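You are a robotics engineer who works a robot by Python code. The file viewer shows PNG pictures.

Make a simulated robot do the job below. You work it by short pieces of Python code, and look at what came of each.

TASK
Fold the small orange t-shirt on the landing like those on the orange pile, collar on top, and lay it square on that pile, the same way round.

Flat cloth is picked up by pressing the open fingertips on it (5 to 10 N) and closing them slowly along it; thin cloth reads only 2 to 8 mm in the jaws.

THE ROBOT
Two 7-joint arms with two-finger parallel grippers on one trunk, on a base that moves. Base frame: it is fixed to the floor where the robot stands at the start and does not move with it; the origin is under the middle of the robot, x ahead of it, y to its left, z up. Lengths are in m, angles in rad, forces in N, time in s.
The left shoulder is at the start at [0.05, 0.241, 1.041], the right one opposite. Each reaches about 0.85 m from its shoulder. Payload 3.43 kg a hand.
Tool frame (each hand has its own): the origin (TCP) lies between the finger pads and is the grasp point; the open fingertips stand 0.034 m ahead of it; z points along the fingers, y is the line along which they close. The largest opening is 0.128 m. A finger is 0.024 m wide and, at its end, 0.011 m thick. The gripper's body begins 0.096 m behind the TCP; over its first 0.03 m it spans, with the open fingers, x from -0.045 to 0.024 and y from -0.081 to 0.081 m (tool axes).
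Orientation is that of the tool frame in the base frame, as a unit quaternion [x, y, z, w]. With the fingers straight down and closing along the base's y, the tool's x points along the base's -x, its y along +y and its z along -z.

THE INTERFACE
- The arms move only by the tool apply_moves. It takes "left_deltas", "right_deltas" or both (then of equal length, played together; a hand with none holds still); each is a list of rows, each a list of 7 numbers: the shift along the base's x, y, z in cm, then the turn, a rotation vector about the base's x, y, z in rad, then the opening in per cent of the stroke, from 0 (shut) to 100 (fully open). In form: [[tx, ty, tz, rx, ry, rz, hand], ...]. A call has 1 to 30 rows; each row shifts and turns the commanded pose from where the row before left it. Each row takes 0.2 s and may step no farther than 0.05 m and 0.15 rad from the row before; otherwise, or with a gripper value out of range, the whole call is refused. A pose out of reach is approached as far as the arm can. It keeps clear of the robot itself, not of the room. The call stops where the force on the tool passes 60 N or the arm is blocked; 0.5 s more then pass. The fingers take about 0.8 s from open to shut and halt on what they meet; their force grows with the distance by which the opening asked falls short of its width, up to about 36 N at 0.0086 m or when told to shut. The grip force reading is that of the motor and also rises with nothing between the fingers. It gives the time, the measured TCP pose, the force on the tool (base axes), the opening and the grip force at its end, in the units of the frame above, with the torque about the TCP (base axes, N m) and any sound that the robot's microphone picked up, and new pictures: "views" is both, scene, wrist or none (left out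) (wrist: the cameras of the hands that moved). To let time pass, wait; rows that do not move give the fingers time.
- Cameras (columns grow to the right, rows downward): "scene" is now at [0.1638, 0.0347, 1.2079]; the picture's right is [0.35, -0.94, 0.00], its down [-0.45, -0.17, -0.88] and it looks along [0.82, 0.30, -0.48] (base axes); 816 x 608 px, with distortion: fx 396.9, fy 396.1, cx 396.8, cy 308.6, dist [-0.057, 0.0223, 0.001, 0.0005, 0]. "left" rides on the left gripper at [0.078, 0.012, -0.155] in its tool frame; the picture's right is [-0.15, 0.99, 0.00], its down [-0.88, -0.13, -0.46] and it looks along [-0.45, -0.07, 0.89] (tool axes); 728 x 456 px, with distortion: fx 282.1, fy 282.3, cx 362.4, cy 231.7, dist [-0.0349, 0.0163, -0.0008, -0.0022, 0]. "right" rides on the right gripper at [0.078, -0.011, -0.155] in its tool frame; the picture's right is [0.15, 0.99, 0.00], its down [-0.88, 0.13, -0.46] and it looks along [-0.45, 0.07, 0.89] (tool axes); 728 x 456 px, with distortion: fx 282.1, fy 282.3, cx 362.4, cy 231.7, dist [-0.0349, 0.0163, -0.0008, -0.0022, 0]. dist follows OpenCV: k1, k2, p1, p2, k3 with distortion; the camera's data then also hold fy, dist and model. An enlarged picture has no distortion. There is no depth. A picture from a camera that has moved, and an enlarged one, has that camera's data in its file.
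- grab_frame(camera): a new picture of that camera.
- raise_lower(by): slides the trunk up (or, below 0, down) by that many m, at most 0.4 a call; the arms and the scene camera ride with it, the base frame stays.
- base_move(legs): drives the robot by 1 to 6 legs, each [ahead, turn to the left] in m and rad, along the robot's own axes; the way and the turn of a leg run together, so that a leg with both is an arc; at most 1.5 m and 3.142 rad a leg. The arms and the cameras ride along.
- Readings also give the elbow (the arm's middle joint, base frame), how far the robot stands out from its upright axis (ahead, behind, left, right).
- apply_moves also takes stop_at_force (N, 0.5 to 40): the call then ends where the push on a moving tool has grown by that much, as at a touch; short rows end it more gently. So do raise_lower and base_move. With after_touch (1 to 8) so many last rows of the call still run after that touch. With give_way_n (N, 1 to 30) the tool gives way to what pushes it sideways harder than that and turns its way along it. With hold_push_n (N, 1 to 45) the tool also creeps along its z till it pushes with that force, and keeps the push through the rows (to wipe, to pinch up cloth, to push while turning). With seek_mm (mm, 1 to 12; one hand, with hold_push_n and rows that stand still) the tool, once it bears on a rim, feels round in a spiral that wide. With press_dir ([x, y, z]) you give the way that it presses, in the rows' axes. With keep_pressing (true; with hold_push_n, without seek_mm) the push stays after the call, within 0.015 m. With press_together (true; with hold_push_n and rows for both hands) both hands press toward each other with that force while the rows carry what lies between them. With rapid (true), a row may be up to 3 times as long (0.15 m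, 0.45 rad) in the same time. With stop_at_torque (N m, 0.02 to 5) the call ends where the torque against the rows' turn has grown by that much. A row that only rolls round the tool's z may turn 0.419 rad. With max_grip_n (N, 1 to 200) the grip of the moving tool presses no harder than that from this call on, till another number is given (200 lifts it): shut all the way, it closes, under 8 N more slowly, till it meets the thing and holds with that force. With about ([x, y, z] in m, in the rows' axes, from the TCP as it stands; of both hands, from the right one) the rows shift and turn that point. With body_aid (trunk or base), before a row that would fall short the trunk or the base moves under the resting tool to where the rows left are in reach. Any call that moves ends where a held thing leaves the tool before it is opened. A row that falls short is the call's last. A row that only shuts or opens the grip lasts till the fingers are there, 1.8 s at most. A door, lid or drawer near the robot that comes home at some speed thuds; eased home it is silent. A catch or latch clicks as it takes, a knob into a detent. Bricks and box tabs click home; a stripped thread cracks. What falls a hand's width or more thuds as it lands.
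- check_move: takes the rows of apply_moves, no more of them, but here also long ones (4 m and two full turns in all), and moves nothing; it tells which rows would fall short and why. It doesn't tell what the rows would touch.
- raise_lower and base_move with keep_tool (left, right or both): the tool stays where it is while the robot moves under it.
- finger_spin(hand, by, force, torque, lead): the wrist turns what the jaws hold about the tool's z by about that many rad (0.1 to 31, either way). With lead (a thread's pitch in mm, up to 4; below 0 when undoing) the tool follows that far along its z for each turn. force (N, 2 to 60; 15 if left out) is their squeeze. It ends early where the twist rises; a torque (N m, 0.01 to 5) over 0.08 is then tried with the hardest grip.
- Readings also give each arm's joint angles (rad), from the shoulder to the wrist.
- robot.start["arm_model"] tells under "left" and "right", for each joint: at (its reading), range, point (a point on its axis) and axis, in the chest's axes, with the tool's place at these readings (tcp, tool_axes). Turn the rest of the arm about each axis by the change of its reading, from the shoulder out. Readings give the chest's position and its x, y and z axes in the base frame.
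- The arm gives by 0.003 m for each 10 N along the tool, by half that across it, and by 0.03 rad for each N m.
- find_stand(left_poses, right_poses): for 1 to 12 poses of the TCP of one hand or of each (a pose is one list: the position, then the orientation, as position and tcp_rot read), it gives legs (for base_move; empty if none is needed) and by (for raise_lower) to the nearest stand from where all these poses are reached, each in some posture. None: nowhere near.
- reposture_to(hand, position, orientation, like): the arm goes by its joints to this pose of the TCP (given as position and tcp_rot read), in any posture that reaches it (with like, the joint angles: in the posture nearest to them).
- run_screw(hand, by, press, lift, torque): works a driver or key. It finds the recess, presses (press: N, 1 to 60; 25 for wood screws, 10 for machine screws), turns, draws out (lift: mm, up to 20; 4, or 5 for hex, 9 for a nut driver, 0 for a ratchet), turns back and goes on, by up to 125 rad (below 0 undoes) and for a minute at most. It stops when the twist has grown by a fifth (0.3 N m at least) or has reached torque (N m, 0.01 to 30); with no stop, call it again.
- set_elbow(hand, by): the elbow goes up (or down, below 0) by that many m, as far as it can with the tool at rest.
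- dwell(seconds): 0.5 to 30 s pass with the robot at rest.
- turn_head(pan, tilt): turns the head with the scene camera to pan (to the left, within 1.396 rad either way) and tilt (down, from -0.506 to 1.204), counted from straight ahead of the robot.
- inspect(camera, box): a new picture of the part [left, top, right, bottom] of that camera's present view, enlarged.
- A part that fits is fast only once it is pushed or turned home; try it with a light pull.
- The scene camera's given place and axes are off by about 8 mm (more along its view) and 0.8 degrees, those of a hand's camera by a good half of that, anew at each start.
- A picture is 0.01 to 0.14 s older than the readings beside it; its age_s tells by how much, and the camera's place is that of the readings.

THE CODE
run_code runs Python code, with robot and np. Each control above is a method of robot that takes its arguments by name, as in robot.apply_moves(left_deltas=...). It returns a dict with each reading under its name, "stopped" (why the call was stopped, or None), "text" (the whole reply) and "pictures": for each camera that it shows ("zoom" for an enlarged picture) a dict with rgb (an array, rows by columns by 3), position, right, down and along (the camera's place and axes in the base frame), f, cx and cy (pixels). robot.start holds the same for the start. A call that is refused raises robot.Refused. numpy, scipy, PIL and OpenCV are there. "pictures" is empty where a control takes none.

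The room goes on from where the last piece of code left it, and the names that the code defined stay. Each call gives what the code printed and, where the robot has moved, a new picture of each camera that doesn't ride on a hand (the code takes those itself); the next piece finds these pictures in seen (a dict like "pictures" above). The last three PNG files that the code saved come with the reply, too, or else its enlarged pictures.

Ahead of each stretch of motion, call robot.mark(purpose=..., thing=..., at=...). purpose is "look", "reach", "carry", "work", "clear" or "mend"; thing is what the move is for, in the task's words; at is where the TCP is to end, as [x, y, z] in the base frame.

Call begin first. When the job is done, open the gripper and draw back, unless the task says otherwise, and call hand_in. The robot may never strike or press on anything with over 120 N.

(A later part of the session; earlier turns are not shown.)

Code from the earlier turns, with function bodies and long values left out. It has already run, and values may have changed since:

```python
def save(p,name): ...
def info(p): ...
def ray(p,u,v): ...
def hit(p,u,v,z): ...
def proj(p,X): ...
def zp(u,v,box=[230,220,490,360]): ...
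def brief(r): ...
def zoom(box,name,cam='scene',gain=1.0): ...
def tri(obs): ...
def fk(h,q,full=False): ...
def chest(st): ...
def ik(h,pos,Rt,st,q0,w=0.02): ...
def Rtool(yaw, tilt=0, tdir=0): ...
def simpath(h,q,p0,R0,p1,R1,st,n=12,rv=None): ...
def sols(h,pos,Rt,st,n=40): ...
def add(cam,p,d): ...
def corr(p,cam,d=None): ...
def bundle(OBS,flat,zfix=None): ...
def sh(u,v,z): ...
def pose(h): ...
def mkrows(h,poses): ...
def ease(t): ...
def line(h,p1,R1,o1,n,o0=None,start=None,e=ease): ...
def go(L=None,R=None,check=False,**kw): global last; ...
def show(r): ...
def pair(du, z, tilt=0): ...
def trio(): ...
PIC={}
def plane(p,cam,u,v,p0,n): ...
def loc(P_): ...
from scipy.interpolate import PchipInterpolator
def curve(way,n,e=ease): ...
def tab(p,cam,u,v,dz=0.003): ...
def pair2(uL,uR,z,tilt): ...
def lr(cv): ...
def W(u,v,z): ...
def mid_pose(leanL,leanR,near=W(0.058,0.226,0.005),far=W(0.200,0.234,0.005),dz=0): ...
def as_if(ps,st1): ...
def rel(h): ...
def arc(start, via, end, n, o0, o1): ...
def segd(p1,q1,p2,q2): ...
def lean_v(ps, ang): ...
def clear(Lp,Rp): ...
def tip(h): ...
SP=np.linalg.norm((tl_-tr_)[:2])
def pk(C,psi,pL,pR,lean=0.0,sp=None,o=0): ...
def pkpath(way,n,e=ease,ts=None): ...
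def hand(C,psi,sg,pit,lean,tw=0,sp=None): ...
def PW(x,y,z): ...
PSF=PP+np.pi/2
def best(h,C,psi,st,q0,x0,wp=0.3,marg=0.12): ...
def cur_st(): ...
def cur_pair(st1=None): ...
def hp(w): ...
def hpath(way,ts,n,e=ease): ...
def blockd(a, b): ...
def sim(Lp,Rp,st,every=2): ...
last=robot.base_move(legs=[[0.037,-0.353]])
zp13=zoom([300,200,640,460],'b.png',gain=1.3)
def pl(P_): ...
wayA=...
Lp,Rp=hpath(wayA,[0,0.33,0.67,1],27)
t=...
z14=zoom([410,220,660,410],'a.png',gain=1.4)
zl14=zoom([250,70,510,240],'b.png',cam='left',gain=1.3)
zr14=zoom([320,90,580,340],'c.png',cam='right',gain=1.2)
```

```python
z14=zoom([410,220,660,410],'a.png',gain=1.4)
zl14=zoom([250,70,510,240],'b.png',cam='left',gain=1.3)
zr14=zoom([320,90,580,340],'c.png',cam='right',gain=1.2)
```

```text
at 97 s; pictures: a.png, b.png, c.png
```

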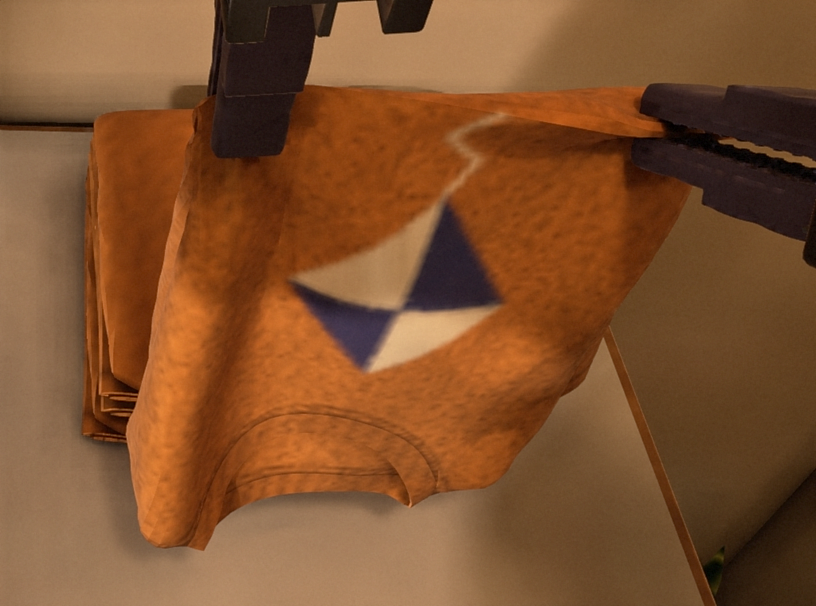

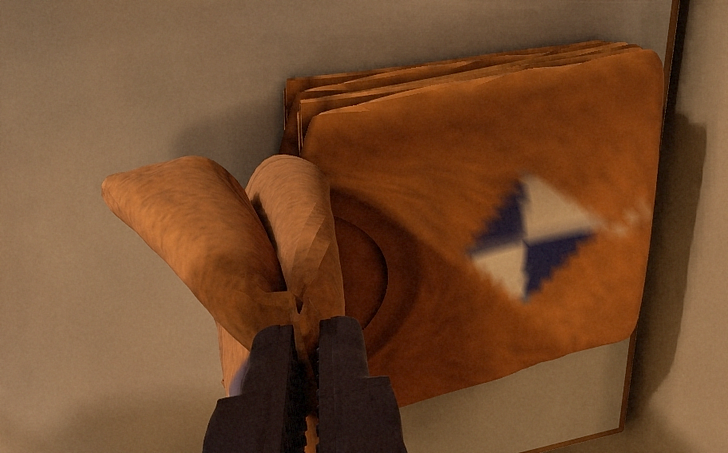

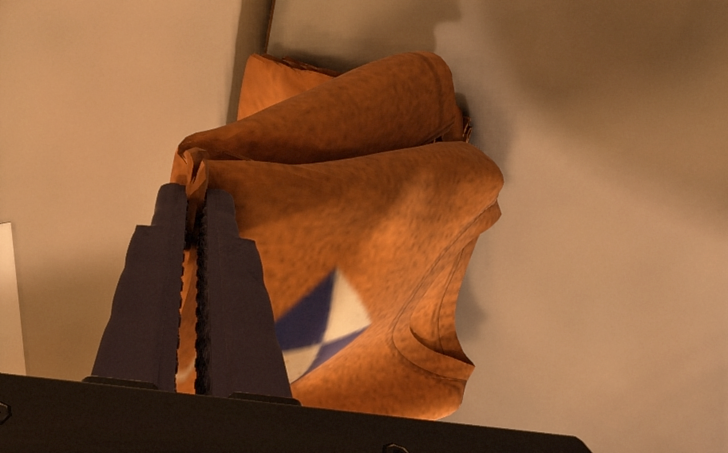

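```python
Cs,ps=cur_pair()
wayB=[(*Cs,PSF,-0.25,-1.0,0.10,0.05,0.06),
      (*PW(-0.278,0,1.035),PSF,-0.27,-1.0,0.10,0.05,0.06),
      (*PW(-0.235,0,1.022),PSF,-0.32,-1.0,0.10,0.06,0.05),
      (*PW(-0.16,0,1.002),PSF,-0.42,-1.0,0.10,0.07,0.04),
      (*PW(-0.10,0,0.96),PSF,-0.55,-1.0,0.10,0.08,0.03)]
d_=np.r_[0,np.cumsum(np.linalg.norm(np.diff(np.array(wayB)[:,:3],axis=0),axis=1))]
Lp,Rp=hpath(wayB,d_/d_[-1],18)
sim(Lp,Rp,cur_st(),3); t=go(L=Lp,R=Rp,check=True)
if t.startswith('every'):
    robot.mark(purpose='carry',thing='lay the folded t-shirt on the orange pile',at=PW(-0.04,0.075,0.88).tolist())
    go(L=Lp,R=Rp); print(pl(tip('left')),pl(tip('right')))
    trio(); z15=zoom([400,190,650,400],'b.png',gain=1.4)
```

```text
3 d 0.195 0.061 e 0.0 0.0 [ 2.38 -0.01 -2.32  1.64 -0.91  0.86  2.95] [ 2.04  0.93 -2.26  2.4  -2.74  0.99 -2.91] [ 0.67 -0.46  1.3 ]
6 d 0.194 0.062 e 0.0 0.0 [ 2.34 -0.04 -2.38  1.57 -0.94  0.81  2.92] [ 1.98  0.87 -2.25  2.28 -2.77  0.92 -2.9 ] [ 0.69 -0.45  1.3 ]
9 d 0.191 0.064 e 0.0 0.0 [ 2.26 -0.06 -2.43  1.45 -0.98  0.78  2.88] [ 1.93  0.77 -2.23  2.09 -2.75  0.82 -2.91] [ 0.72 -0.43  1.3 ]
12 d 0.188 0.066 e 0.0 0.0 [ 2.18 -0.09 -2.48  1.34 -1.03  0.74  2.85] [ 1.87  0.68 -2.22  1.9  -2.74  0.72 -2.92] [ 0.74 -0.41  1.29]
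15 d 0.186 0.062 e 0.0 0.0 [ 2.09 -0.11 -2.52  1.26 -1.14  0.69  2.89] [ 1.8   0.6  -2.21  1.73 -2.76  0.63 -2.92] [ 0.76 -0.39  1.27]
18 d 0.184 0.056 e 0.01 0.0 [ 2.01 -0.11 -2.52  1.2  -1.27  0.67  2.95] [ 1.73  0.55 -2.2   1.61 -2.78  0.58 -2.91] [ 0.77 -0.38  1.26]
every row is in reach
t 100.8 stopped None
left [1.1424, 0.0007, 0.988] F [-0.7, 0.1, 0.2] open 0.0057 grip 33.8 elbow [0.852, 0.223, 1.3259] q [1.946, -0.037, -2.377, 1.196, -1.447, 0.763, 2.991]
right [1.1471, -0.1556, 0.9791] F [0.4, 1.2, -0.5] open 0.006 grip 25.7 elbow [0.768, -0.382, 1.25] q [1.702, 0.572, -2.149, 1.607, -2.758, 0.592, -2.971]
  > left joints allow a turn about the tool's z of: [5.934, 0.0]
  > right joints allow a turn about the tool's z of: [6.283, -0.349]
  > stops so far: 1
[-0.1    0.075  0.959] [-0.099 -0.075  0.961]
at 102 s; pictures: scene, a.png, b.png
```

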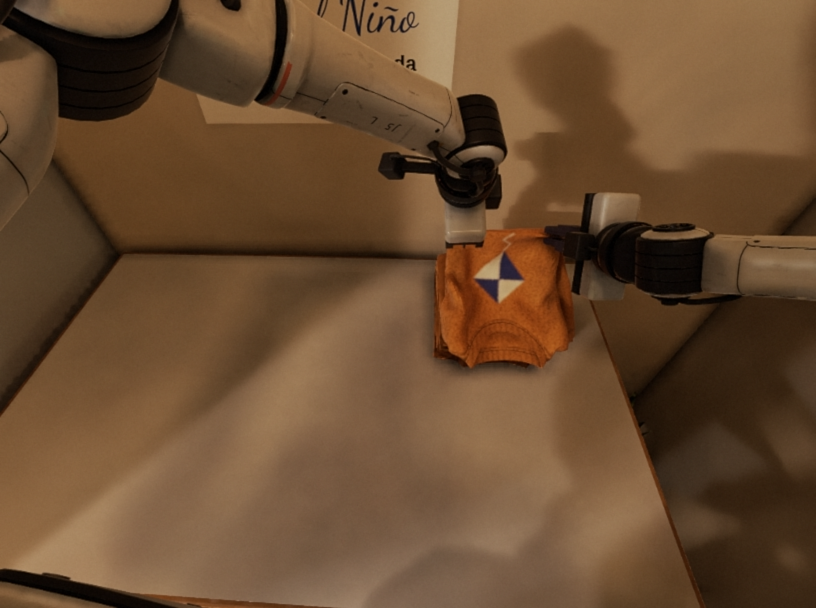

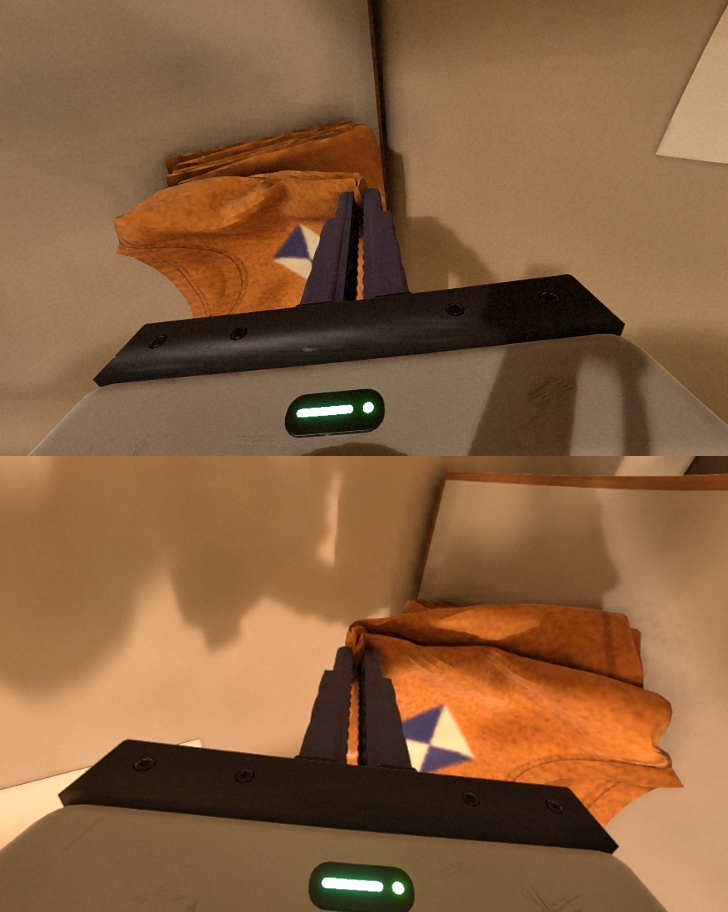

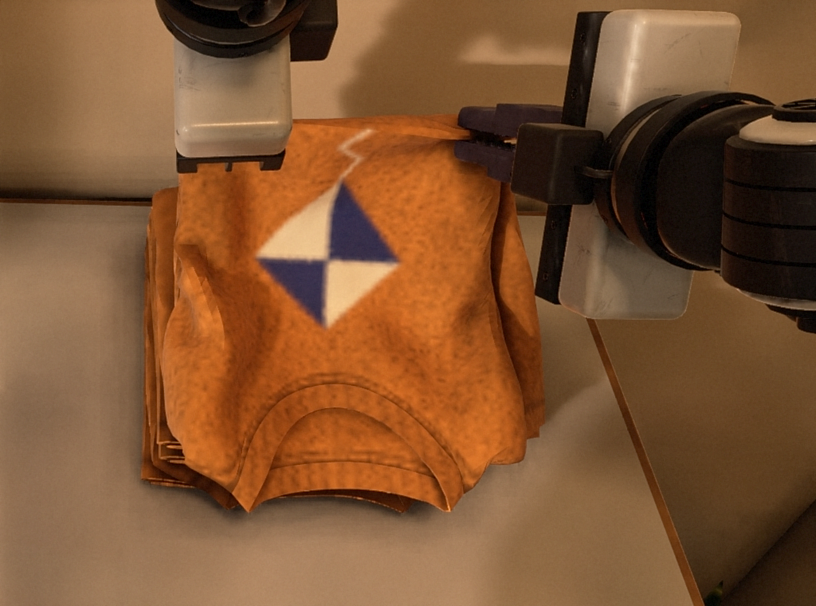

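```python
Ll=PIC['left'];Rr=PIC['right']
for n,o in dict(nL=[(z15,'scene',248,513),(Ll,'left',116,250)],nR=[(z15,'scene',449,511),(Rr,'right',683,787-456)],kc=[(z15,'scene',328,261),(Rr,'right',431,742-456)],hemR=[(z15,'scene',540,437),(Rr,'right',627,616-456)],shR=[(z15,'scene',524,458),(Rr,'right',671,705-456)],shL=[(z15,'scene',190,465),(Ll,'left',116,220)],pileBL=[(z15,'scene',141,478),(Ll,'left',166,158)]).items():
    Xp,e=tri([(corr(p,c),u,v) for p,c,u,v in o]); print(n,pl(Xp),e)
print(pl(hit(corr(z15,'scene'),141,478,0.783)),pl(hit(corr(zp13,'scene'),319,363,0.783)))
z=zoom([400,120,700,350],'b.png',cam='right',gain=1.2)
z=zoom([100,110,400,330],'c.png',cam='left',gain=1.3)
```

```text
nL [-0.279  0.062  0.843] [array([-1.9,  0.5]), array([0.9, 1.1])]
nR [-0.269 -0.053  0.83 ] [array([-0.7, -0.9]), array([1.5, 0.1])]
kc [-0.131  0.002  0.89 ] [array([-0.1, -0.8]), array([0.5, 0.1])]
hemR [-0.194 -0.132  0.802] [array([-3.8, -4.1]), array([ 6.4, -1.6])]
shR [-0.241 -0.099  0.842] [array([-0.7, -0.7]), array([ 1.3, -0.1])]
shL [-0.26   0.093  0.862] [array([-0.2, -0. ]), array([0.1, 0.2])]
pileBL [-0.216  0.112  0.786] [array([ 0.2, -0.1]), array([-0.1, -0.1])]
[-0.214  0.112  0.783] [-0.215  0.112  0.783]
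at 102 s; pictures: b.png, c.png
```

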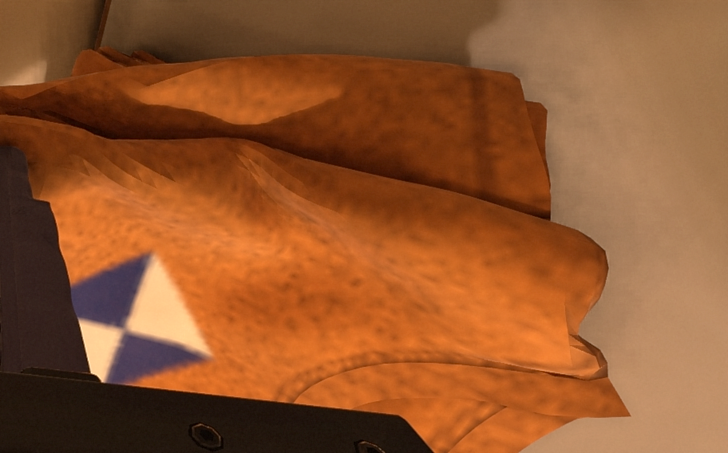

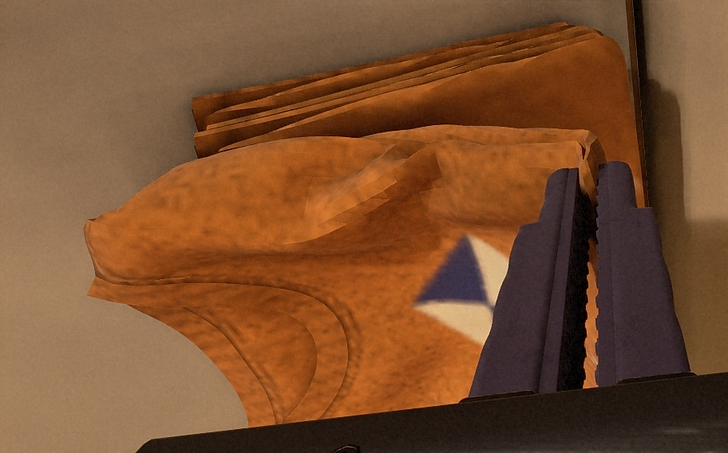

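```python
Cs,ps=cur_pair()
for pR,pL in [(-0.92,-0.62),(-0.96,-0.62),(-1.0,-0.62)]:
    wayC=[(*Cs,PSF,-0.55,-1.0,0.10,0.08,0.03),
      (*PW(-0.067,0.004,0.915),PSF,-0.58,(pR-1.0)/2,0.10,0.08,0.03),
      (*PW(-0.046,0.006,0.870),PSF,pL,pR,0.10,0.08,0.02)]
    Lp,Rp=hpath(wayC,[0,0.53,1],10)
    t=go(L=Lp,R=Rp,check=True)
    if t.startswith('every'): break
print(pR,pL); sim(Lp,Rp,cur_st(),5)
if t.startswith('every'):
    go(L=Lp,R=Rp); print(pl(tip('left')),pl(tip('right')))
    trio(); z16=zoom([400,200,620,390],'b.png',gain=1.4)
```

```text
every row is in reach
-0.92 -0.62
5 d 0.181 0.05 e 0.0 0.0 [ 1.85 -0.11 -2.52  1.04 -1.37  0.65  2.94] [ 1.63  0.43 -2.2   1.38 -2.72  0.47 -2.95] [ 0.79 -0.35  1.23]
10 d 0.178 0.045 e 0.0 0.0 [ 1.68 -0.13 -2.52  0.88 -1.49  0.61  2.95] [ 1.55  0.3  -2.28  1.13 -2.65  0.34 -2.95] [ 0.81 -0.31  1.21]
t 104.7 stopped None
left [1.1934, 0.0113, 0.8987] F [-2.4, 0.4, 0.9] open 0.0057 grip 34.5 elbow [0.869, 0.225, 1.208] q [1.548, -0.016, -2.133, 0.855, -1.834, 0.796, 2.902]
right [1.2012, -0.1442, 0.8903] F [1.6, 0.7, 0.4] open 0.006 grip 25.4 elbow [0.805, -0.313, 1.201] q [1.531, 0.314, -2.231, 1.122, -2.625, 0.344, -3.03]
  > left joints allow a turn about the tool's z of: [5.934, -0.175]
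  > right joints allow a turn about the tool's z of: [6.283, -0.524]
  > stops so far: 1
[-0.046  0.081  0.871] [-0.046 -0.069  0.87 ]
at 105 s; pictures: scene, a.png, b.png
```

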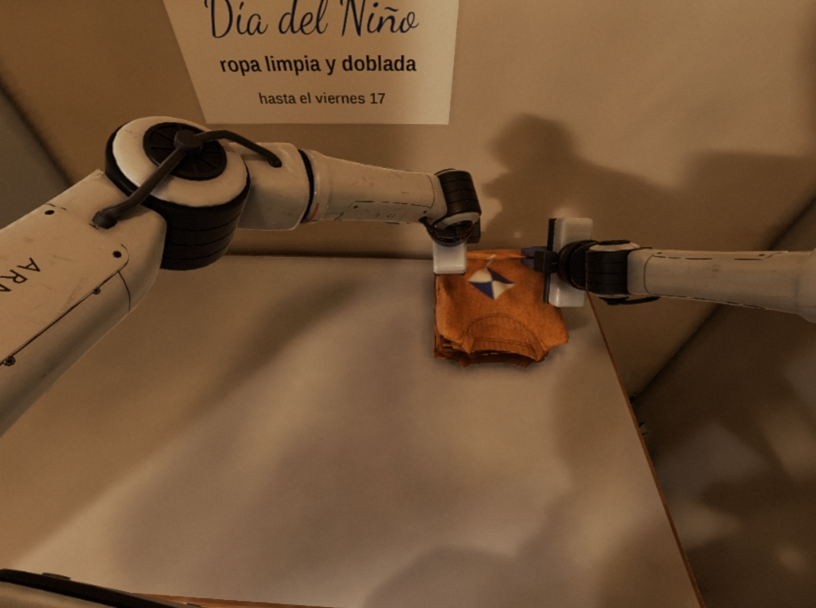

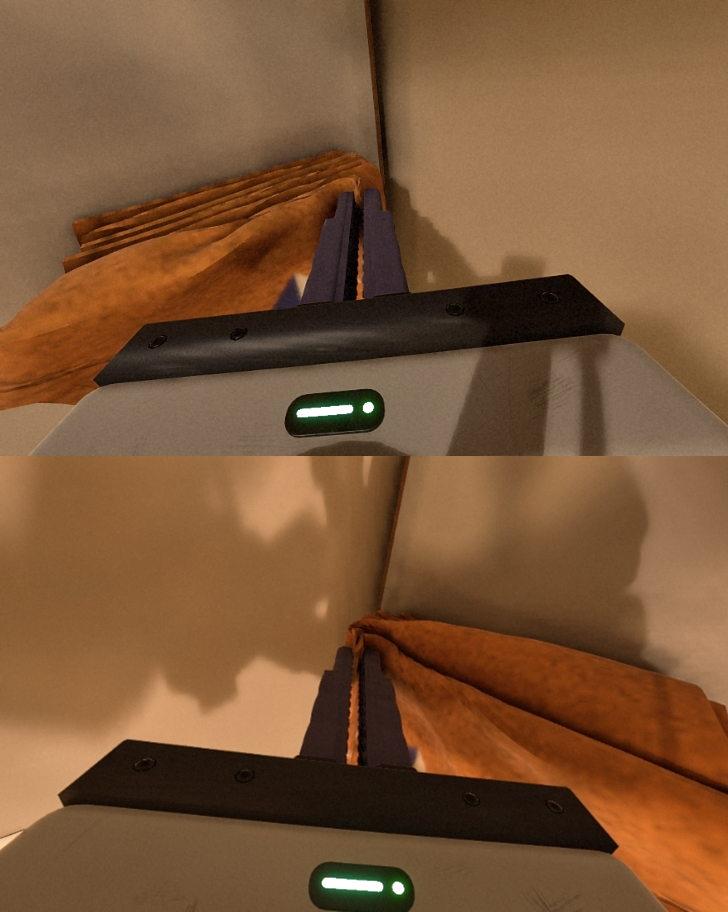

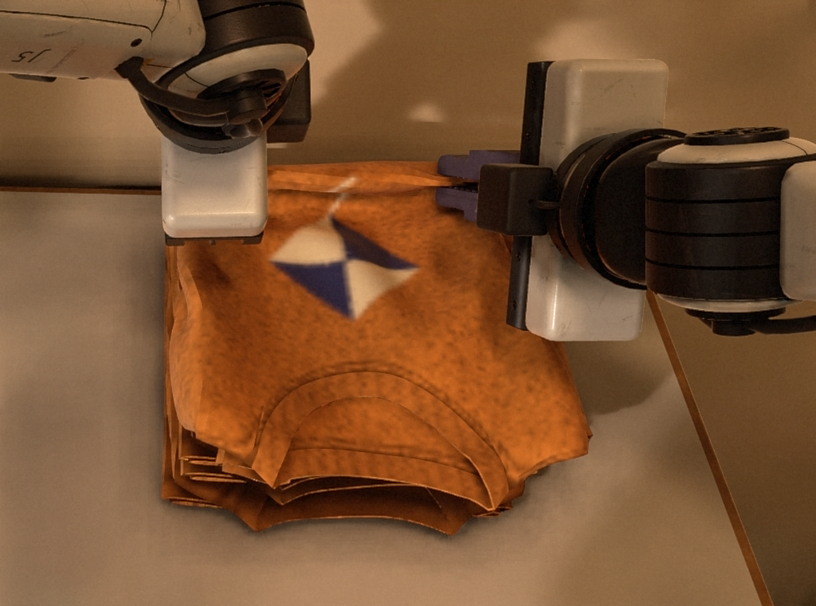

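```python
for n,q,zs in [('nL',(270,487),(.835,.85)),('nR',(497,510),(.83,.845)),('shR',(588,453),(.825,.84)),('shL',(197,430),(.84,.855)),('kc',(347,260),(.85,.86)),('pile nL',(281,488),(.828,)),('Ledge',(172,370),(.845,)),('Redge',(565,345),(.83,.845))]:
    print(n,[pl(hit(corr(z16,'scene'),*q,z)) for z in zs])
print(tri([(corr(z16,'scene'),592,435),(corr(PIC['right'],'right'),698,686-456)]))
z=zoom([420,290,590,385],'b.png',gain=1.6)
z=zoom([340,130,728,456],'c.png',cam='right',gain=1.5)
```

```text
nL [array([-0.244,  0.061,  0.835]), array([-0.254,  0.064,  0.85 ])]
nR [array([-0.255, -0.054,  0.83 ]), array([-0.265, -0.047,  0.845])]
shR [array([-0.216, -0.113,  0.825]), array([-0.227, -0.105,  0.84 ])]
shL [array([-0.211,  0.096,  0.84 ]), array([-0.222,  0.099,  0.855])]
kc [array([-0.094,  0.001,  0.85 ]), array([-0.104,  0.004,  0.86 ])]
pile nL [array([-0.24 ,  0.054,  0.828])]
Ledge [array([-0.174,  0.108,  0.845])]
Redge [array([-0.143, -0.119,  0.83 ]), array([-0.156, -0.11 ,  0.845])]
(array([ 1.083, -0.207,  0.816]), [array([-1. , -0.7]), array([ 2.6, -0.5])])
at 105 s; pictures: b.png, c.png
```

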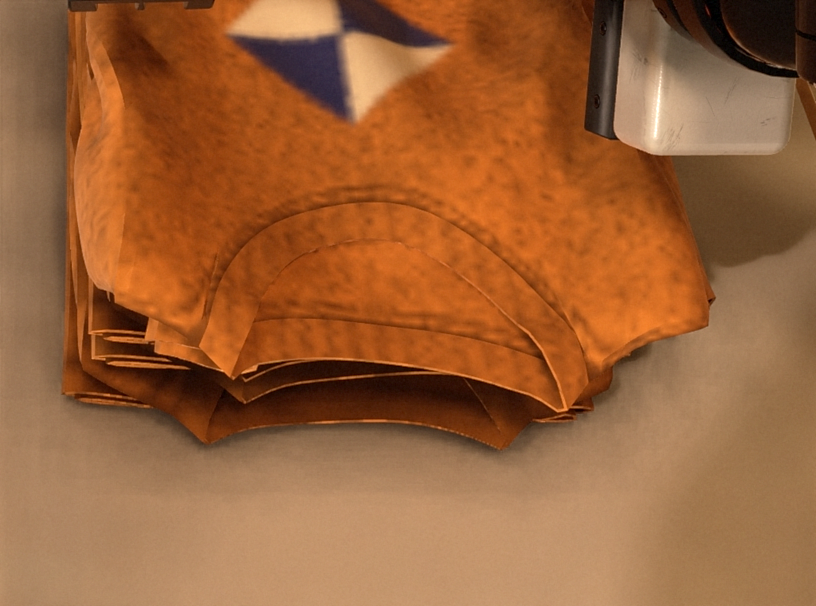

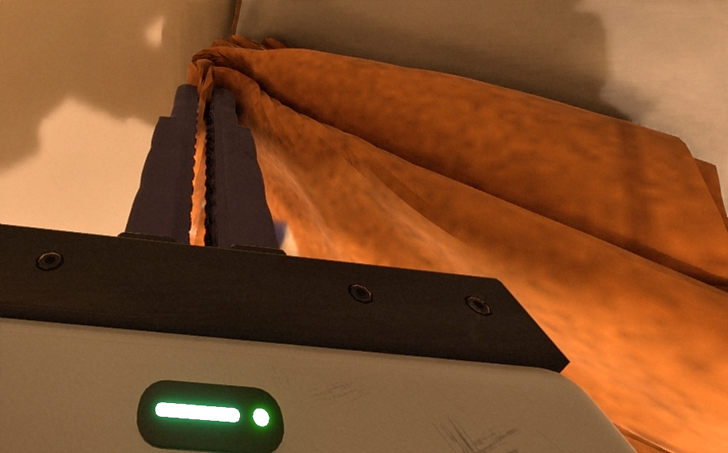

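```python
def hw(x,y,z,o,pL=-0.62,pR=-0.92,tw=0.02):
    a,b=hp(np.array([*PW(x,y,z),PSF,pL,pR,0.10,0.08,tw])); return (a[0],a[1],o),(b[0],b[1],o)
seq=[hw(-0.043,0.007,0.869,0),hw(-0.039,0.008,0.868,0),hw(-0.036,0.009,0.867,0)]
Lp=[a for a,b in seq];Rp=[b for a,b in seq]
seq2=[hw(-0.034,0.009,0.869,27),hw(-0.031,0.009,0.872,27),hw(-0.031,0.009,0.872,27),hw(-0.025,0.009,0.880,27),hw(-0.019,0.009,0.892,27,tw=0.04),hw(-0.019,0.009,0.908,27,tw=0.07),hw(-0.027,0.009,0.928,27,tw=0.12)]
L2=[a for a,b in seq2];R2=[b for a,b in seq2]
t=go(L=Lp+L2,R=Rp+R2,check=True)
if t.startswith('every'):
    go(L=Lp,R=Rp)
    z17=zoom([400,200,620,390],'c.png',gain=1.4)
    robot.mark(purpose='clear',thing='the folded t-shirt on the orange pile',at=L2[-1][0].tolist())
    L2=L2[:1]+L2[:1]+L2[1:];R2=R2[:1]+R2[:1]+R2[1:]
    go(L=L2,R=R2); trio(); z18=zoom([400,200,620,390],'b.png',gain=1.4)
```

```text
every row is in reach
t 105.5 stopped None
left [1.2036, 0.0162, 0.8941] F [-3.0, 0.9, 0.5] open 0.0057 grip 34.2 elbow [0.868, 0.222, 1.2] q [1.522, -0.026, -2.124, 0.787, -1.82, 0.777, 2.847]
right [1.2104, -0.1396, 0.8878] F [0.3, 0.5, -0.3] open 0.006 grip 25.3 elbow [0.81, -0.2981, 1.2] q [1.529, 0.264, -2.264, 1.058, -2.581, 0.326, -3.03]
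  > left joints allow a turn about the tool's z of: [5.76, -0.175]
  > right joints allow a turn about the tool's z of: [6.283, -0.524]
  > stops so far: 1
t 107.8 stopped None
left [1.2123, 0.0167, 0.9558] F [-1.4, 0.0, 0.6] open 0.0346 grip 0.1 elbow [0.87, 0.231, 1.233] q [1.625, 0.005, -2.063, 0.834, -1.761, 0.862, 2.787]
right [1.2199, -0.14, 0.9481] F [2.4, 1.1, -1.4] open 0.0348 grip 0.1 elbow [0.811, -0.296, 1.252] q [1.705, 0.25, -2.374, 1.126, -2.367, 0.293, -2.997]
  > left joints allow a turn about the tool's z of: [5.76, -0.175]
  > right joints allow a turn about the tool's z of: [6.283, -0.349]
  > stops so far: 1
at 108 s; pictures: scene, c.png, a.png, b.png
```

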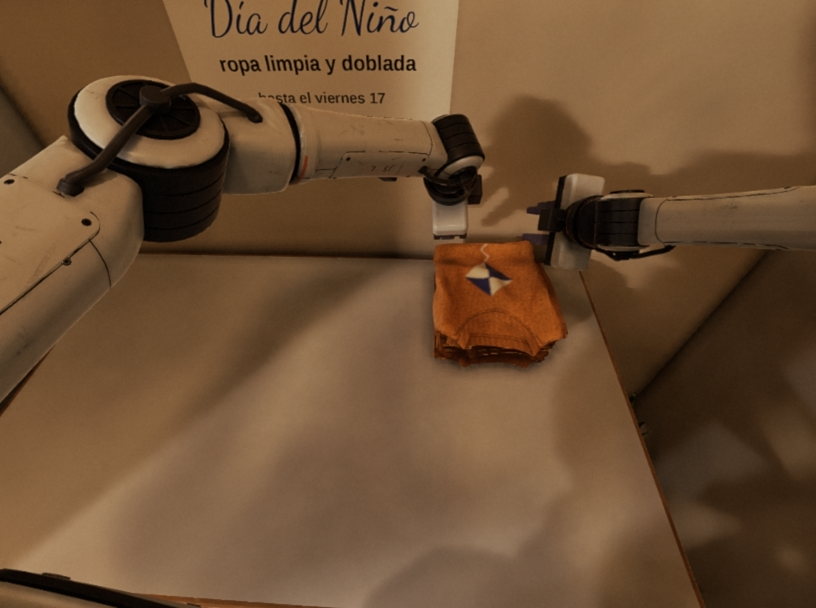

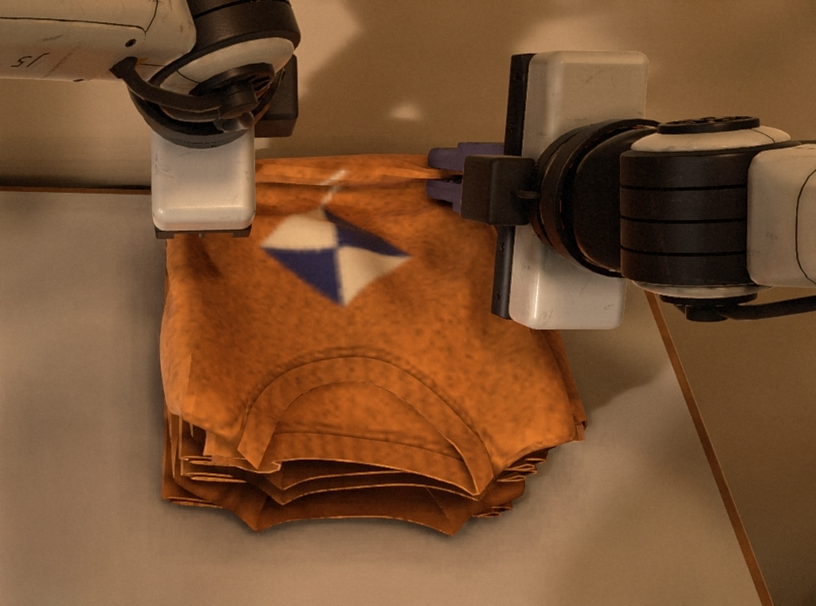

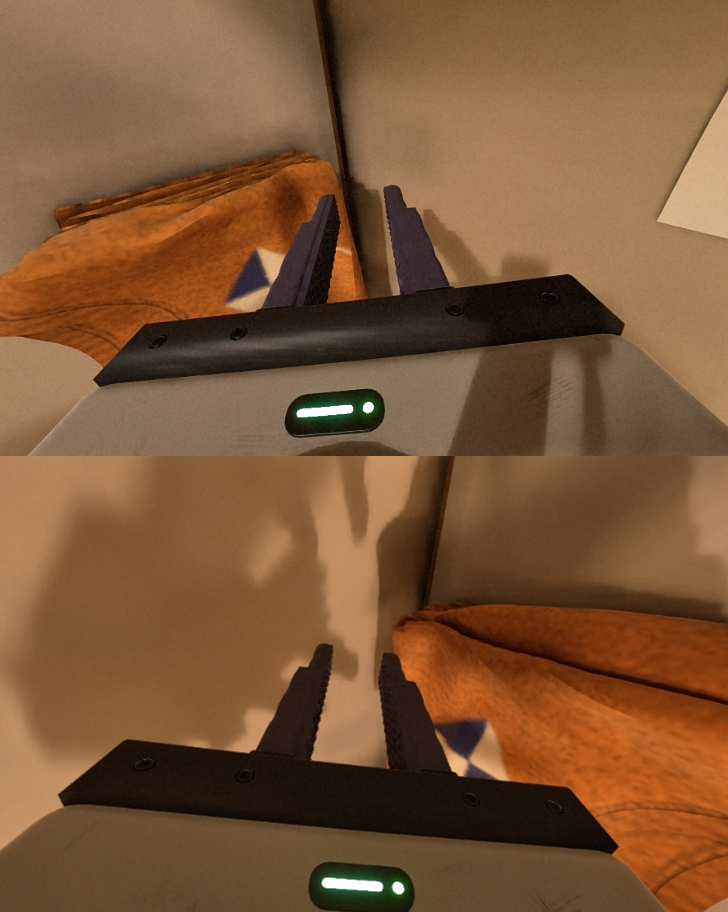

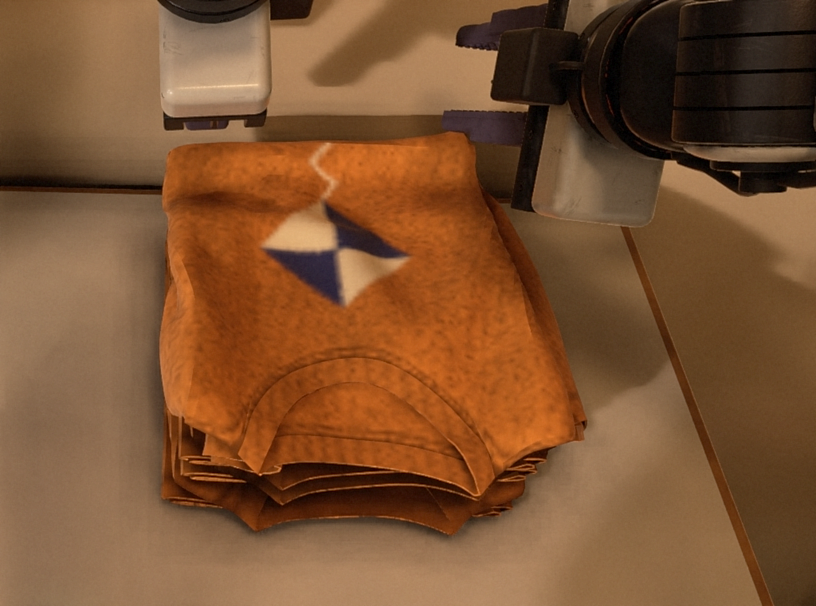

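```python
Ll=PIC['left'];Rr=PIC['right']
for n,o in dict(fR=[(z18,'scene',468,136),(Rr,'right',396,622-456)],fL=[(z18,'scene',170,150),(Ll,'left',325,163)],kR=[(z18,'scene',411,256),(Rr,'right',486,719-456)],kL=[(z18,'scene',261,246),(Ll,'left',257,248)],ktop=[(z18,'scene',344,307),(Ll,'left',225,304),(Rr,'right',507,780-456)],tail=[(z18,'scene',330,145),(Ll,'left',349,252)]).items():
    Xp,e=tri([(corr(p,c),u,v) for p,c,u,v in o]); print(n,pl(Xp),e)
z=zoom([300,130,560,300],'b.png',cam='right',gain=1.5)
z=zoom([160,120,420,310],'c.png',cam='left',gain=1.5)
z=zoom([490,210,580,280],'a.png',gain=1.7)
```

```text
fR [-0.009 -0.082  0.873] [array([-0.1, -1.4]), array([ 1. , -0.1])]
fL [-0.023  0.103  0.873] [array([-2.4,  1.4]), array([1.2, 1.6])]
kR [-0.1   -0.032  0.86 ] [array([-0.7, -1.7]), array([ 1.5, -0.2])]
kL [-0.101  0.054  0.868] [array([-0.2,  0.1]), array([0.1, 0.1])]
ktop [-0.136  0.01   0.858] [array([ 1. , -3.2]), array([ 7.7, -3.8]), array([10.4,  7. ])]
tail [-0.018  0.004  0.872] [array([-1.3,  1.6]), array([0.9, 0.7])]
at 108 s; pictures: b.png, c.png, a.png
```

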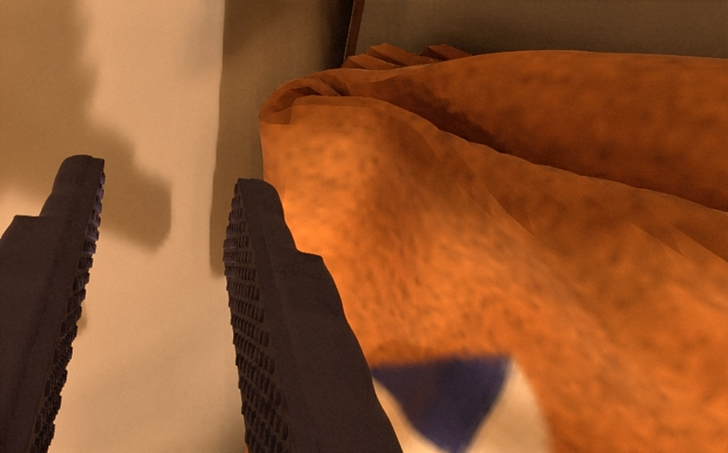

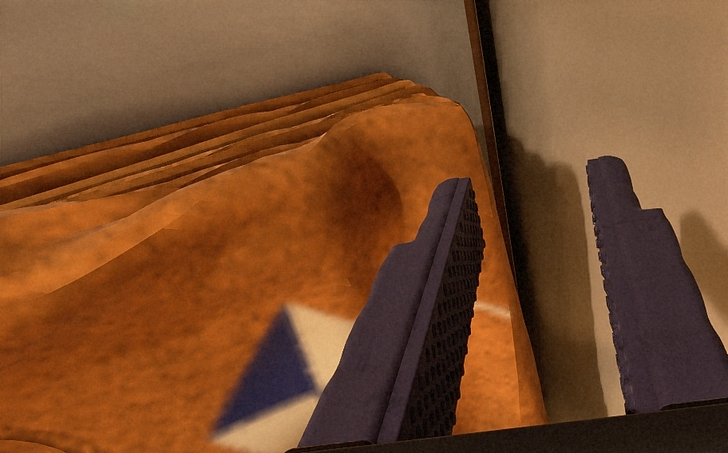

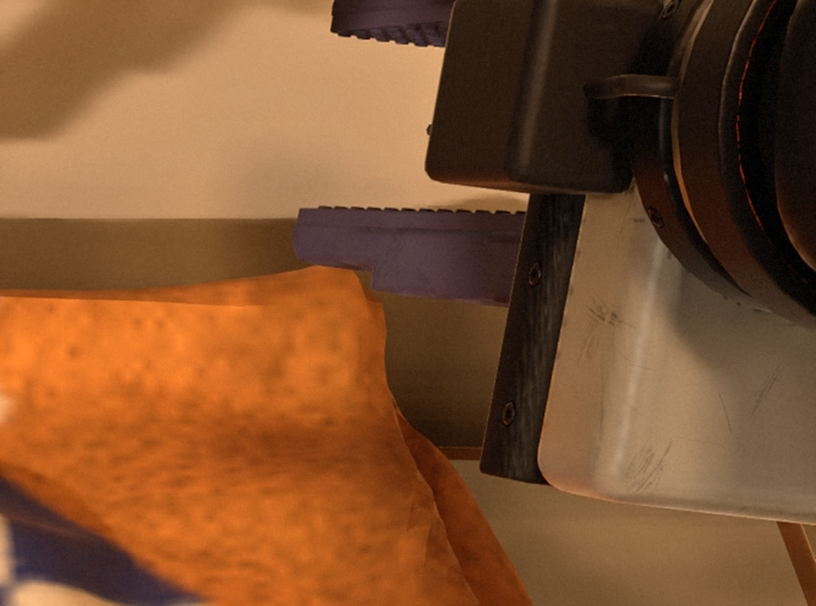

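```python
seq=[hw(-0.024,0.009,0.918,12,tw=0.10),hw(-0.020,0.009,0.902,10,tw=0.07),hw(-0.018,0.009,0.886,10,tw=0.05),hw(-0.016,0.009,0.873,10,tw=0.04),hw(-0.013,0.009,0.863,10,tw=0.03),hw(-0.011,0.009,0.857,10,tw=0.03)]
Lp=[a for a,b in seq];Rp=[b for a,b in seq]
t=go(L=Lp,R=Rp,check=True)
if t.startswith('every'):
    robot.mark(purpose='work',thing='pat the fold of the t-shirt flat',at=Lp[-1][0].tolist())
    go(L=Lp,R=Rp,stop_at_force=7); print(pl(tip('left')),pl(tip('right')))
    trio(); z19=zoom([400,200,620,390],'b.png',gain=1.4)
```

```text
every row is in reach
t 111.5 stopped stopped in row 6 (right hand): the force on the tool changed by as much as was asked; the commanded pose now lies on the row's line, as far along as the tool got
left [1.2272, 0.0174, 0.8888] F [-1.6, 1.4, 2.6] open 0.0125 grip 0.0 elbow [0.858, 0.195, 1.174] q [1.429, -0.112, -2.049, 0.51, -1.745, 0.761, 2.621]
right [1.2348, -0.1383, 0.8845] F [0.9, 0.2, 2.3] open 0.012 grip 0.0 elbow [0.819, -0.264, 1.196] q [1.522, 0.143, -2.409, 0.857, -2.426, 0.192, -3.023]
  > left joints allow a turn about the tool's z of: [5.585, -0.349]
  > right joints allow a turn about the tool's z of: [6.283, -0.349]
  > stops so far: 1
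  > stopped in row 6 (right hand): the force on the tool changed by as much as was asked; the commanded pose now lies on the row's line, as far along as the tool got
[-0.012  0.083  0.861] [-0.012 -0.066  0.864]
at 112 s; pictures: scene, a.png, b.png
```

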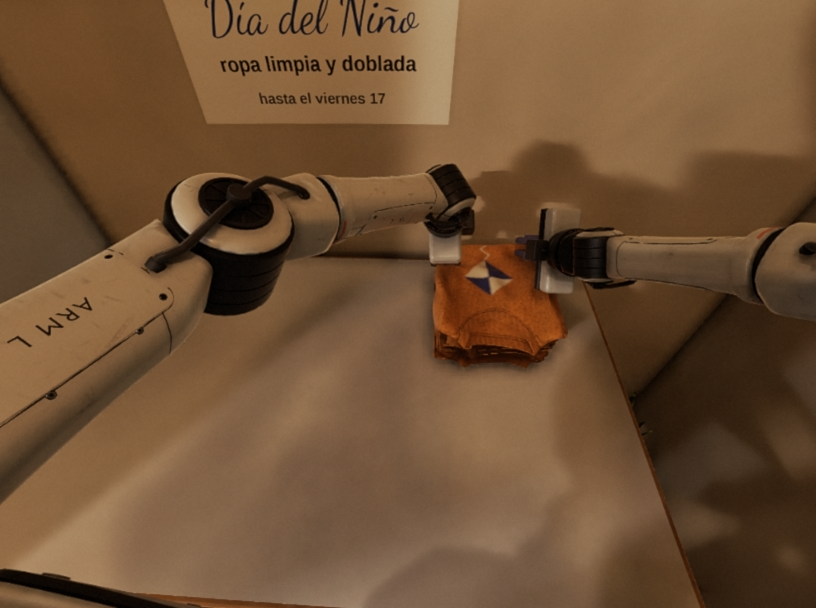

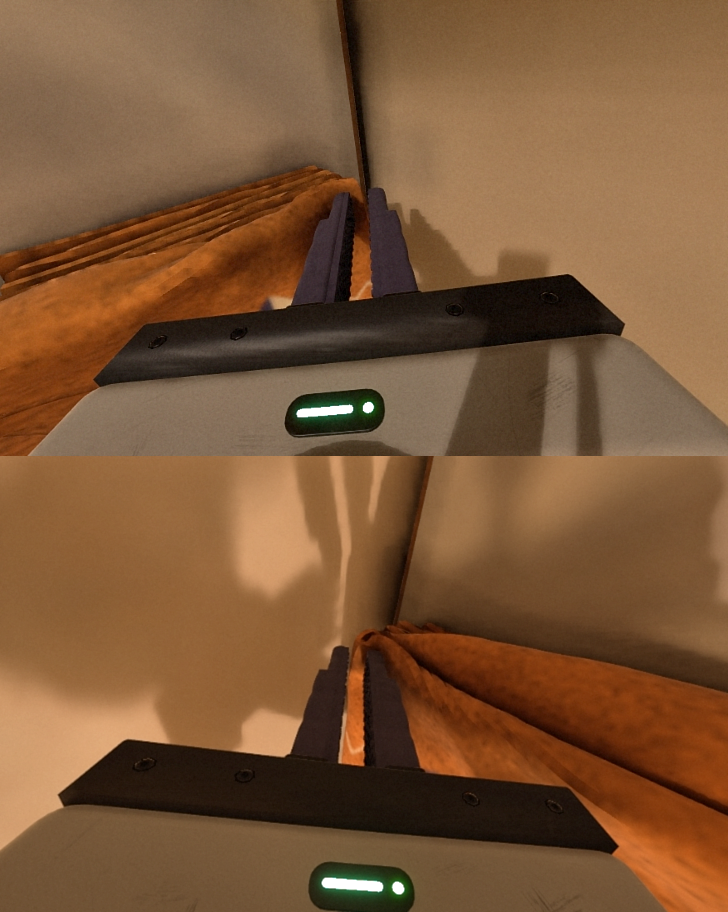

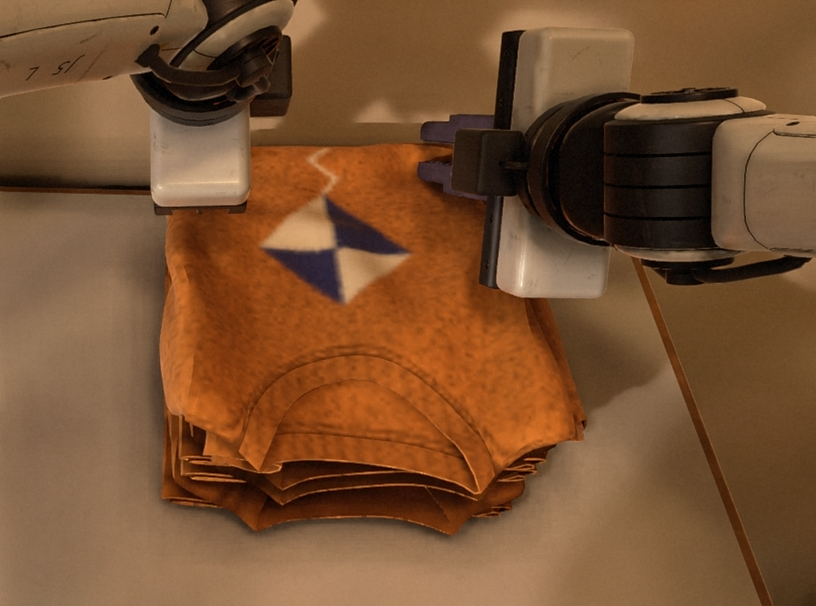

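```python
def one(sg,x,y,z,pit,lean,tw,o):
    ax=np.array([np.cos(PSF),np.sin(PSF),0]); p,Rm,_=hand(PW(x,y,z)-sg*(SP+0.001)/2*ax,PSF,sg,pit,lean,tw); return (p,Rm,o)
def hseq(sg,way,ts,n):
    f=PchipInterpolator(ts,np.array(way,float)); return [one(sg,*f(ease(k/n))) for k in range(1,n+1)]
Lp=hseq(1,[(-0.012,0.083,0.861,-0.62,0.1,0,10),(-0.016,0.083,0.90,-0.62,0.1,0.02,10),(-0.06,0.075,0.98,-0.45,0.05,0.1,10),(-0.15,0.055,1.04,-0.2,0.0,0.2,10)],[0,0.2,0.6,1],13)
Rp=hseq(-1,[(-0.012,-0.066,0.864,-0.92,0.08,0.03,10),(-0.016,-0.067,0.90,-0.92,0.08,0.15,10),(-0.06,-0.10,0.97,-0.75,0.08,0.6,10),(-0.15,-0.16,1.0,-0.45,0.05,1.1,10)],[0,0.2,0.6,1],13)
sim(Lp,Rp,cur_st(),2)
t=go(L=Lp,R=Rp,check=True)
```

```text
2 d 0.178 0.046 e 0.0 0.0 [ 1.5  -0.06 -2.05  0.63 -1.76  0.8   2.67] [ 1.59  0.15 -2.44  0.93 -2.41  0.21 -2.94] [ 0.82 -0.27  1.22]
4 d 0.18 0.051 e 0.0 0.0 [ 1.58 -0.02 -2.05  0.74 -1.75  0.85  2.69] [ 1.68  0.19 -2.44  1.04 -2.32  0.24 -2.9 ] [ 0.82 -0.28  1.24]
6 d 0.188 0.055 e 0.0 0.04 [ 1.65 -0.02 -1.99  0.76 -1.65  1.    2.58] [ 1.84  0.23 -2.52  1.18 -1.96  0.23 -2.95] [ 0.81 -0.29  1.29]
8 d 0.201 0.068 e 0.0 0.14 [ 1.71 -0.05 -1.92  0.73 -1.54  1.16  2.47] [ 1.96  0.31 -2.52  1.31 -1.71  0.31 -2.95] [ 0.79 -0.31  1.32]
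10 d 0.213 0.075 e 0.0 0.2 [ 1.77 -0.08 -1.87  0.71 -1.46  1.31  2.41] [ 2.01  0.44 -2.4   1.41 -1.57  0.51 -2.95] [ 0.77 -0.35  1.33]
12 d 0.222 0.072 e 0.0 0.19 [ 1.8  -0.11 -1.83  0.7  -1.4   1.43  2.37] [ 1.92  0.6  -2.12  1.43 -1.57  0.82 -2.95] [ 0.75 -0.39  1.31]
right hand would fall short: row 7, 8, 9, 10, 11, 12, 13 (row 7: joint 3, 7 at its end (1 is at the shoulder); short by 0.022 m and 0.122 rad; another posture of the arm reaches the last pose; with body_aid the robot looks for a place from which the rows are in reach)
at 112 s; pictures: scene
```

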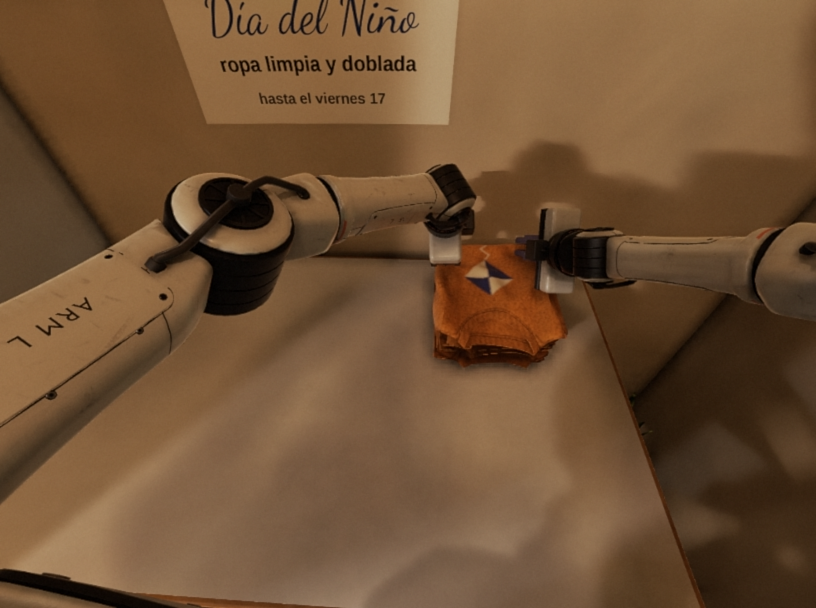

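```python
Lp=hseq(1,[(-0.012,0.083,0.861,-0.62,0.1,0,10),(-0.016,0.083,0.90,-0.62,0.1,0.02,10),(-0.06,0.08,0.98,-0.45,0.05,0.1,10),(-0.15,0.065,1.04,-0.2,0.0,0.2,10)],[0,0.2,0.6,1],17)
Rp=hseq(-1,[(-0.012,-0.066,0.864,-0.92,0.08,0.03,10),(-0.016,-0.068,0.90,-0.93,0.08,0.15,10),(-0.06,-0.115,0.97,-0.9,0.06,0.95,10),(-0.15,-0.16,1.0,-0.55,0.0,1.75,10)],[0,0.15,0.58,1],17)
sim(Lp,Rp,cur_st(),2)
t=go(L=Lp,R=Rp,check=True); print(np.linalg.norm(np.array(mkrows('right',Rp))[:,3:6],axis=1).max())
if t.startswith('every') and np.linalg.norm(np.array(mkrows('right',Rp))[:,3:6],axis=1).max()<0.15:
    robot.mark(purpose='clear',thing='the folded t-shirt on the orange pile',at=Lp[-1][0].tolist())
    go(L=Lp,R=Rp); trio(); z20=zoom([400,200,620,390],'b.png',gain=1.4)
```

```text
2 d 0.178 0.046 e 0.0 0.0 [ 1.48 -0.07 -2.05  0.61 -1.75  0.79  2.67] [ 1.58  0.17 -2.41  0.94 -2.45  0.22 -2.94] [ 0.82 -0.27  1.21]
4 d 0.18 0.053 e 0.0 0.0 [ 1.54 -0.04 -2.05  0.69 -1.76  0.82  2.69] [ 1.64  0.21 -2.38  1.03 -2.4   0.26 -2.89] [ 0.82 -0.29  1.23]
6 d 0.191 0.059 e 0.0 0.0 [ 1.6  -0.02 -2.03  0.76 -1.73  0.88  2.67] [ 1.69  0.3  -2.32  1.14 -2.34  0.31 -2.8 ] [ 0.81 -0.31  1.25]
8 d 0.207 0.075 e 0.0 0.0 [ 1.66 -0.01 -1.98  0.77 -1.64  1.    2.58] [ 1.73  0.42 -2.23  1.26 -2.27  0.38 -2.66] [ 0.79 -0.34  1.26]
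10 d 0.223 0.083 e 0.0 0.0 [ 1.71 -0.03 -1.94  0.76 -1.56  1.13  2.5 ] [ 1.75  0.53 -2.16  1.37 -2.21  0.46 -2.49] [ 0.77 -0.37  1.26]
12 d 0.231 0.079 e 0.0 0.0 [ 1.76 -0.04 -1.9   0.76 -1.5   1.25  2.44] [ 1.8   0.6  -2.12  1.44 -2.02  0.55 -2.42] [ 0.76 -0.39  1.28]
14 d 0.235 0.079 e 0.0 0.0 [ 1.79 -0.05 -1.86  0.76 -1.44  1.35  2.41] [ 1.85  0.64 -2.08  1.48 -1.81  0.69 -2.38] [ 0.75 -0.4   1.29]
16 d 0.235 0.085 e 0.0 0.0 [ 1.81 -0.07 -1.83  0.76 -1.39  1.43  2.39] [ 1.88  0.66 -2.06  1.48 -1.67  0.82 -2.32] [ 0.74 -0.4   1.3 ]
every row is in reach
0.1553059975379357
at 112 s; pictures: scene
```

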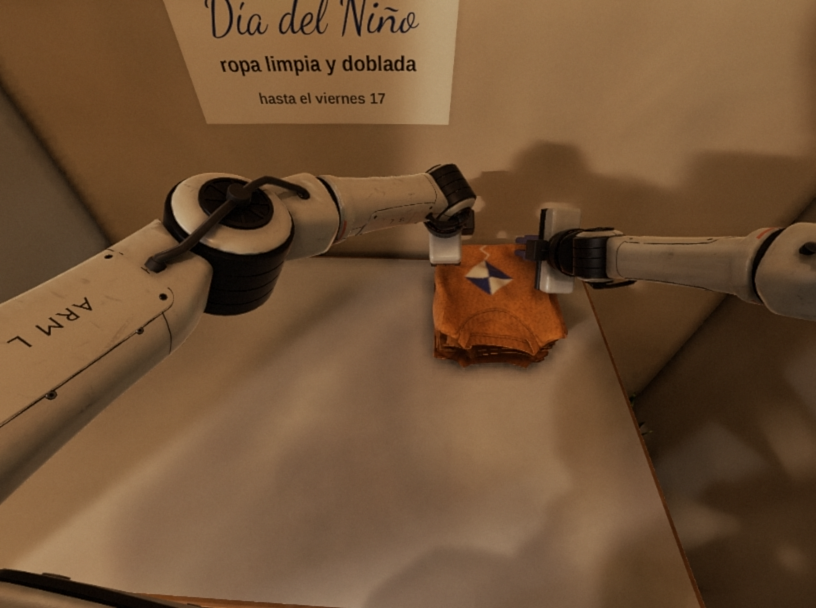

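```python
Lp=hseq(1,[(-0.012,0.083,0.861,-0.62,0.1,0,10),(-0.016,0.083,0.90,-0.62,0.1,0.02,10),(-0.06,0.08,0.98,-0.45,0.05,0.1,10),(-0.15,0.065,1.04,-0.2,0.0,0.2,10)],[0,0.2,0.6,1],19)
Rp=hseq(-1,[(-0.012,-0.066,0.864,-0.92,0.08,0.03,10),(-0.016,-0.068,0.90,-0.93,0.08,0.15,10),(-0.06,-0.115,0.97,-0.9,0.06,0.95,10),(-0.15,-0.16,1.0,-0.55,0.0,1.75,10)],[0,0.15,0.58,1],19)
t=go(L=Lp,R=Rp,check=True)
if t.startswith('every'):
    robot.mark(purpose='clear',thing='the folded t-shirt on the orange pile',at=Lp[-1][0].tolist())
    go(L=Lp,R=Rp); trio(); z20=zoom([400,200,620,390],'b.png',gain=1.4)
```

```text
every row is in reach
t 115.8 stopped None
left [1.1041, -0.016, 1.0723] F [-0.7, 0.5, 0.4] open 0.0125 grip 0.1 elbow [0.857, 0.203, 1.295] q [1.813, -0.082, -1.81, 0.75, -1.388, 1.468, 2.377]
right [1.1139, -0.2408, 1.0274] F [1.7, 0.4, 0.1] open 0.0122 grip 0.0 elbow [0.741, -0.407, 1.291] q [1.866, 0.681, -2.014, 1.475, -1.653, 0.887, -2.292]
  > left joints allow a turn about the tool's z of: [5.236, -0.698]
  > right joints allow a turn about the tool's z of: [5.236, -0.698]
  > stops so far: 1
at 116 s; pictures: scene, a.png, b.png
```

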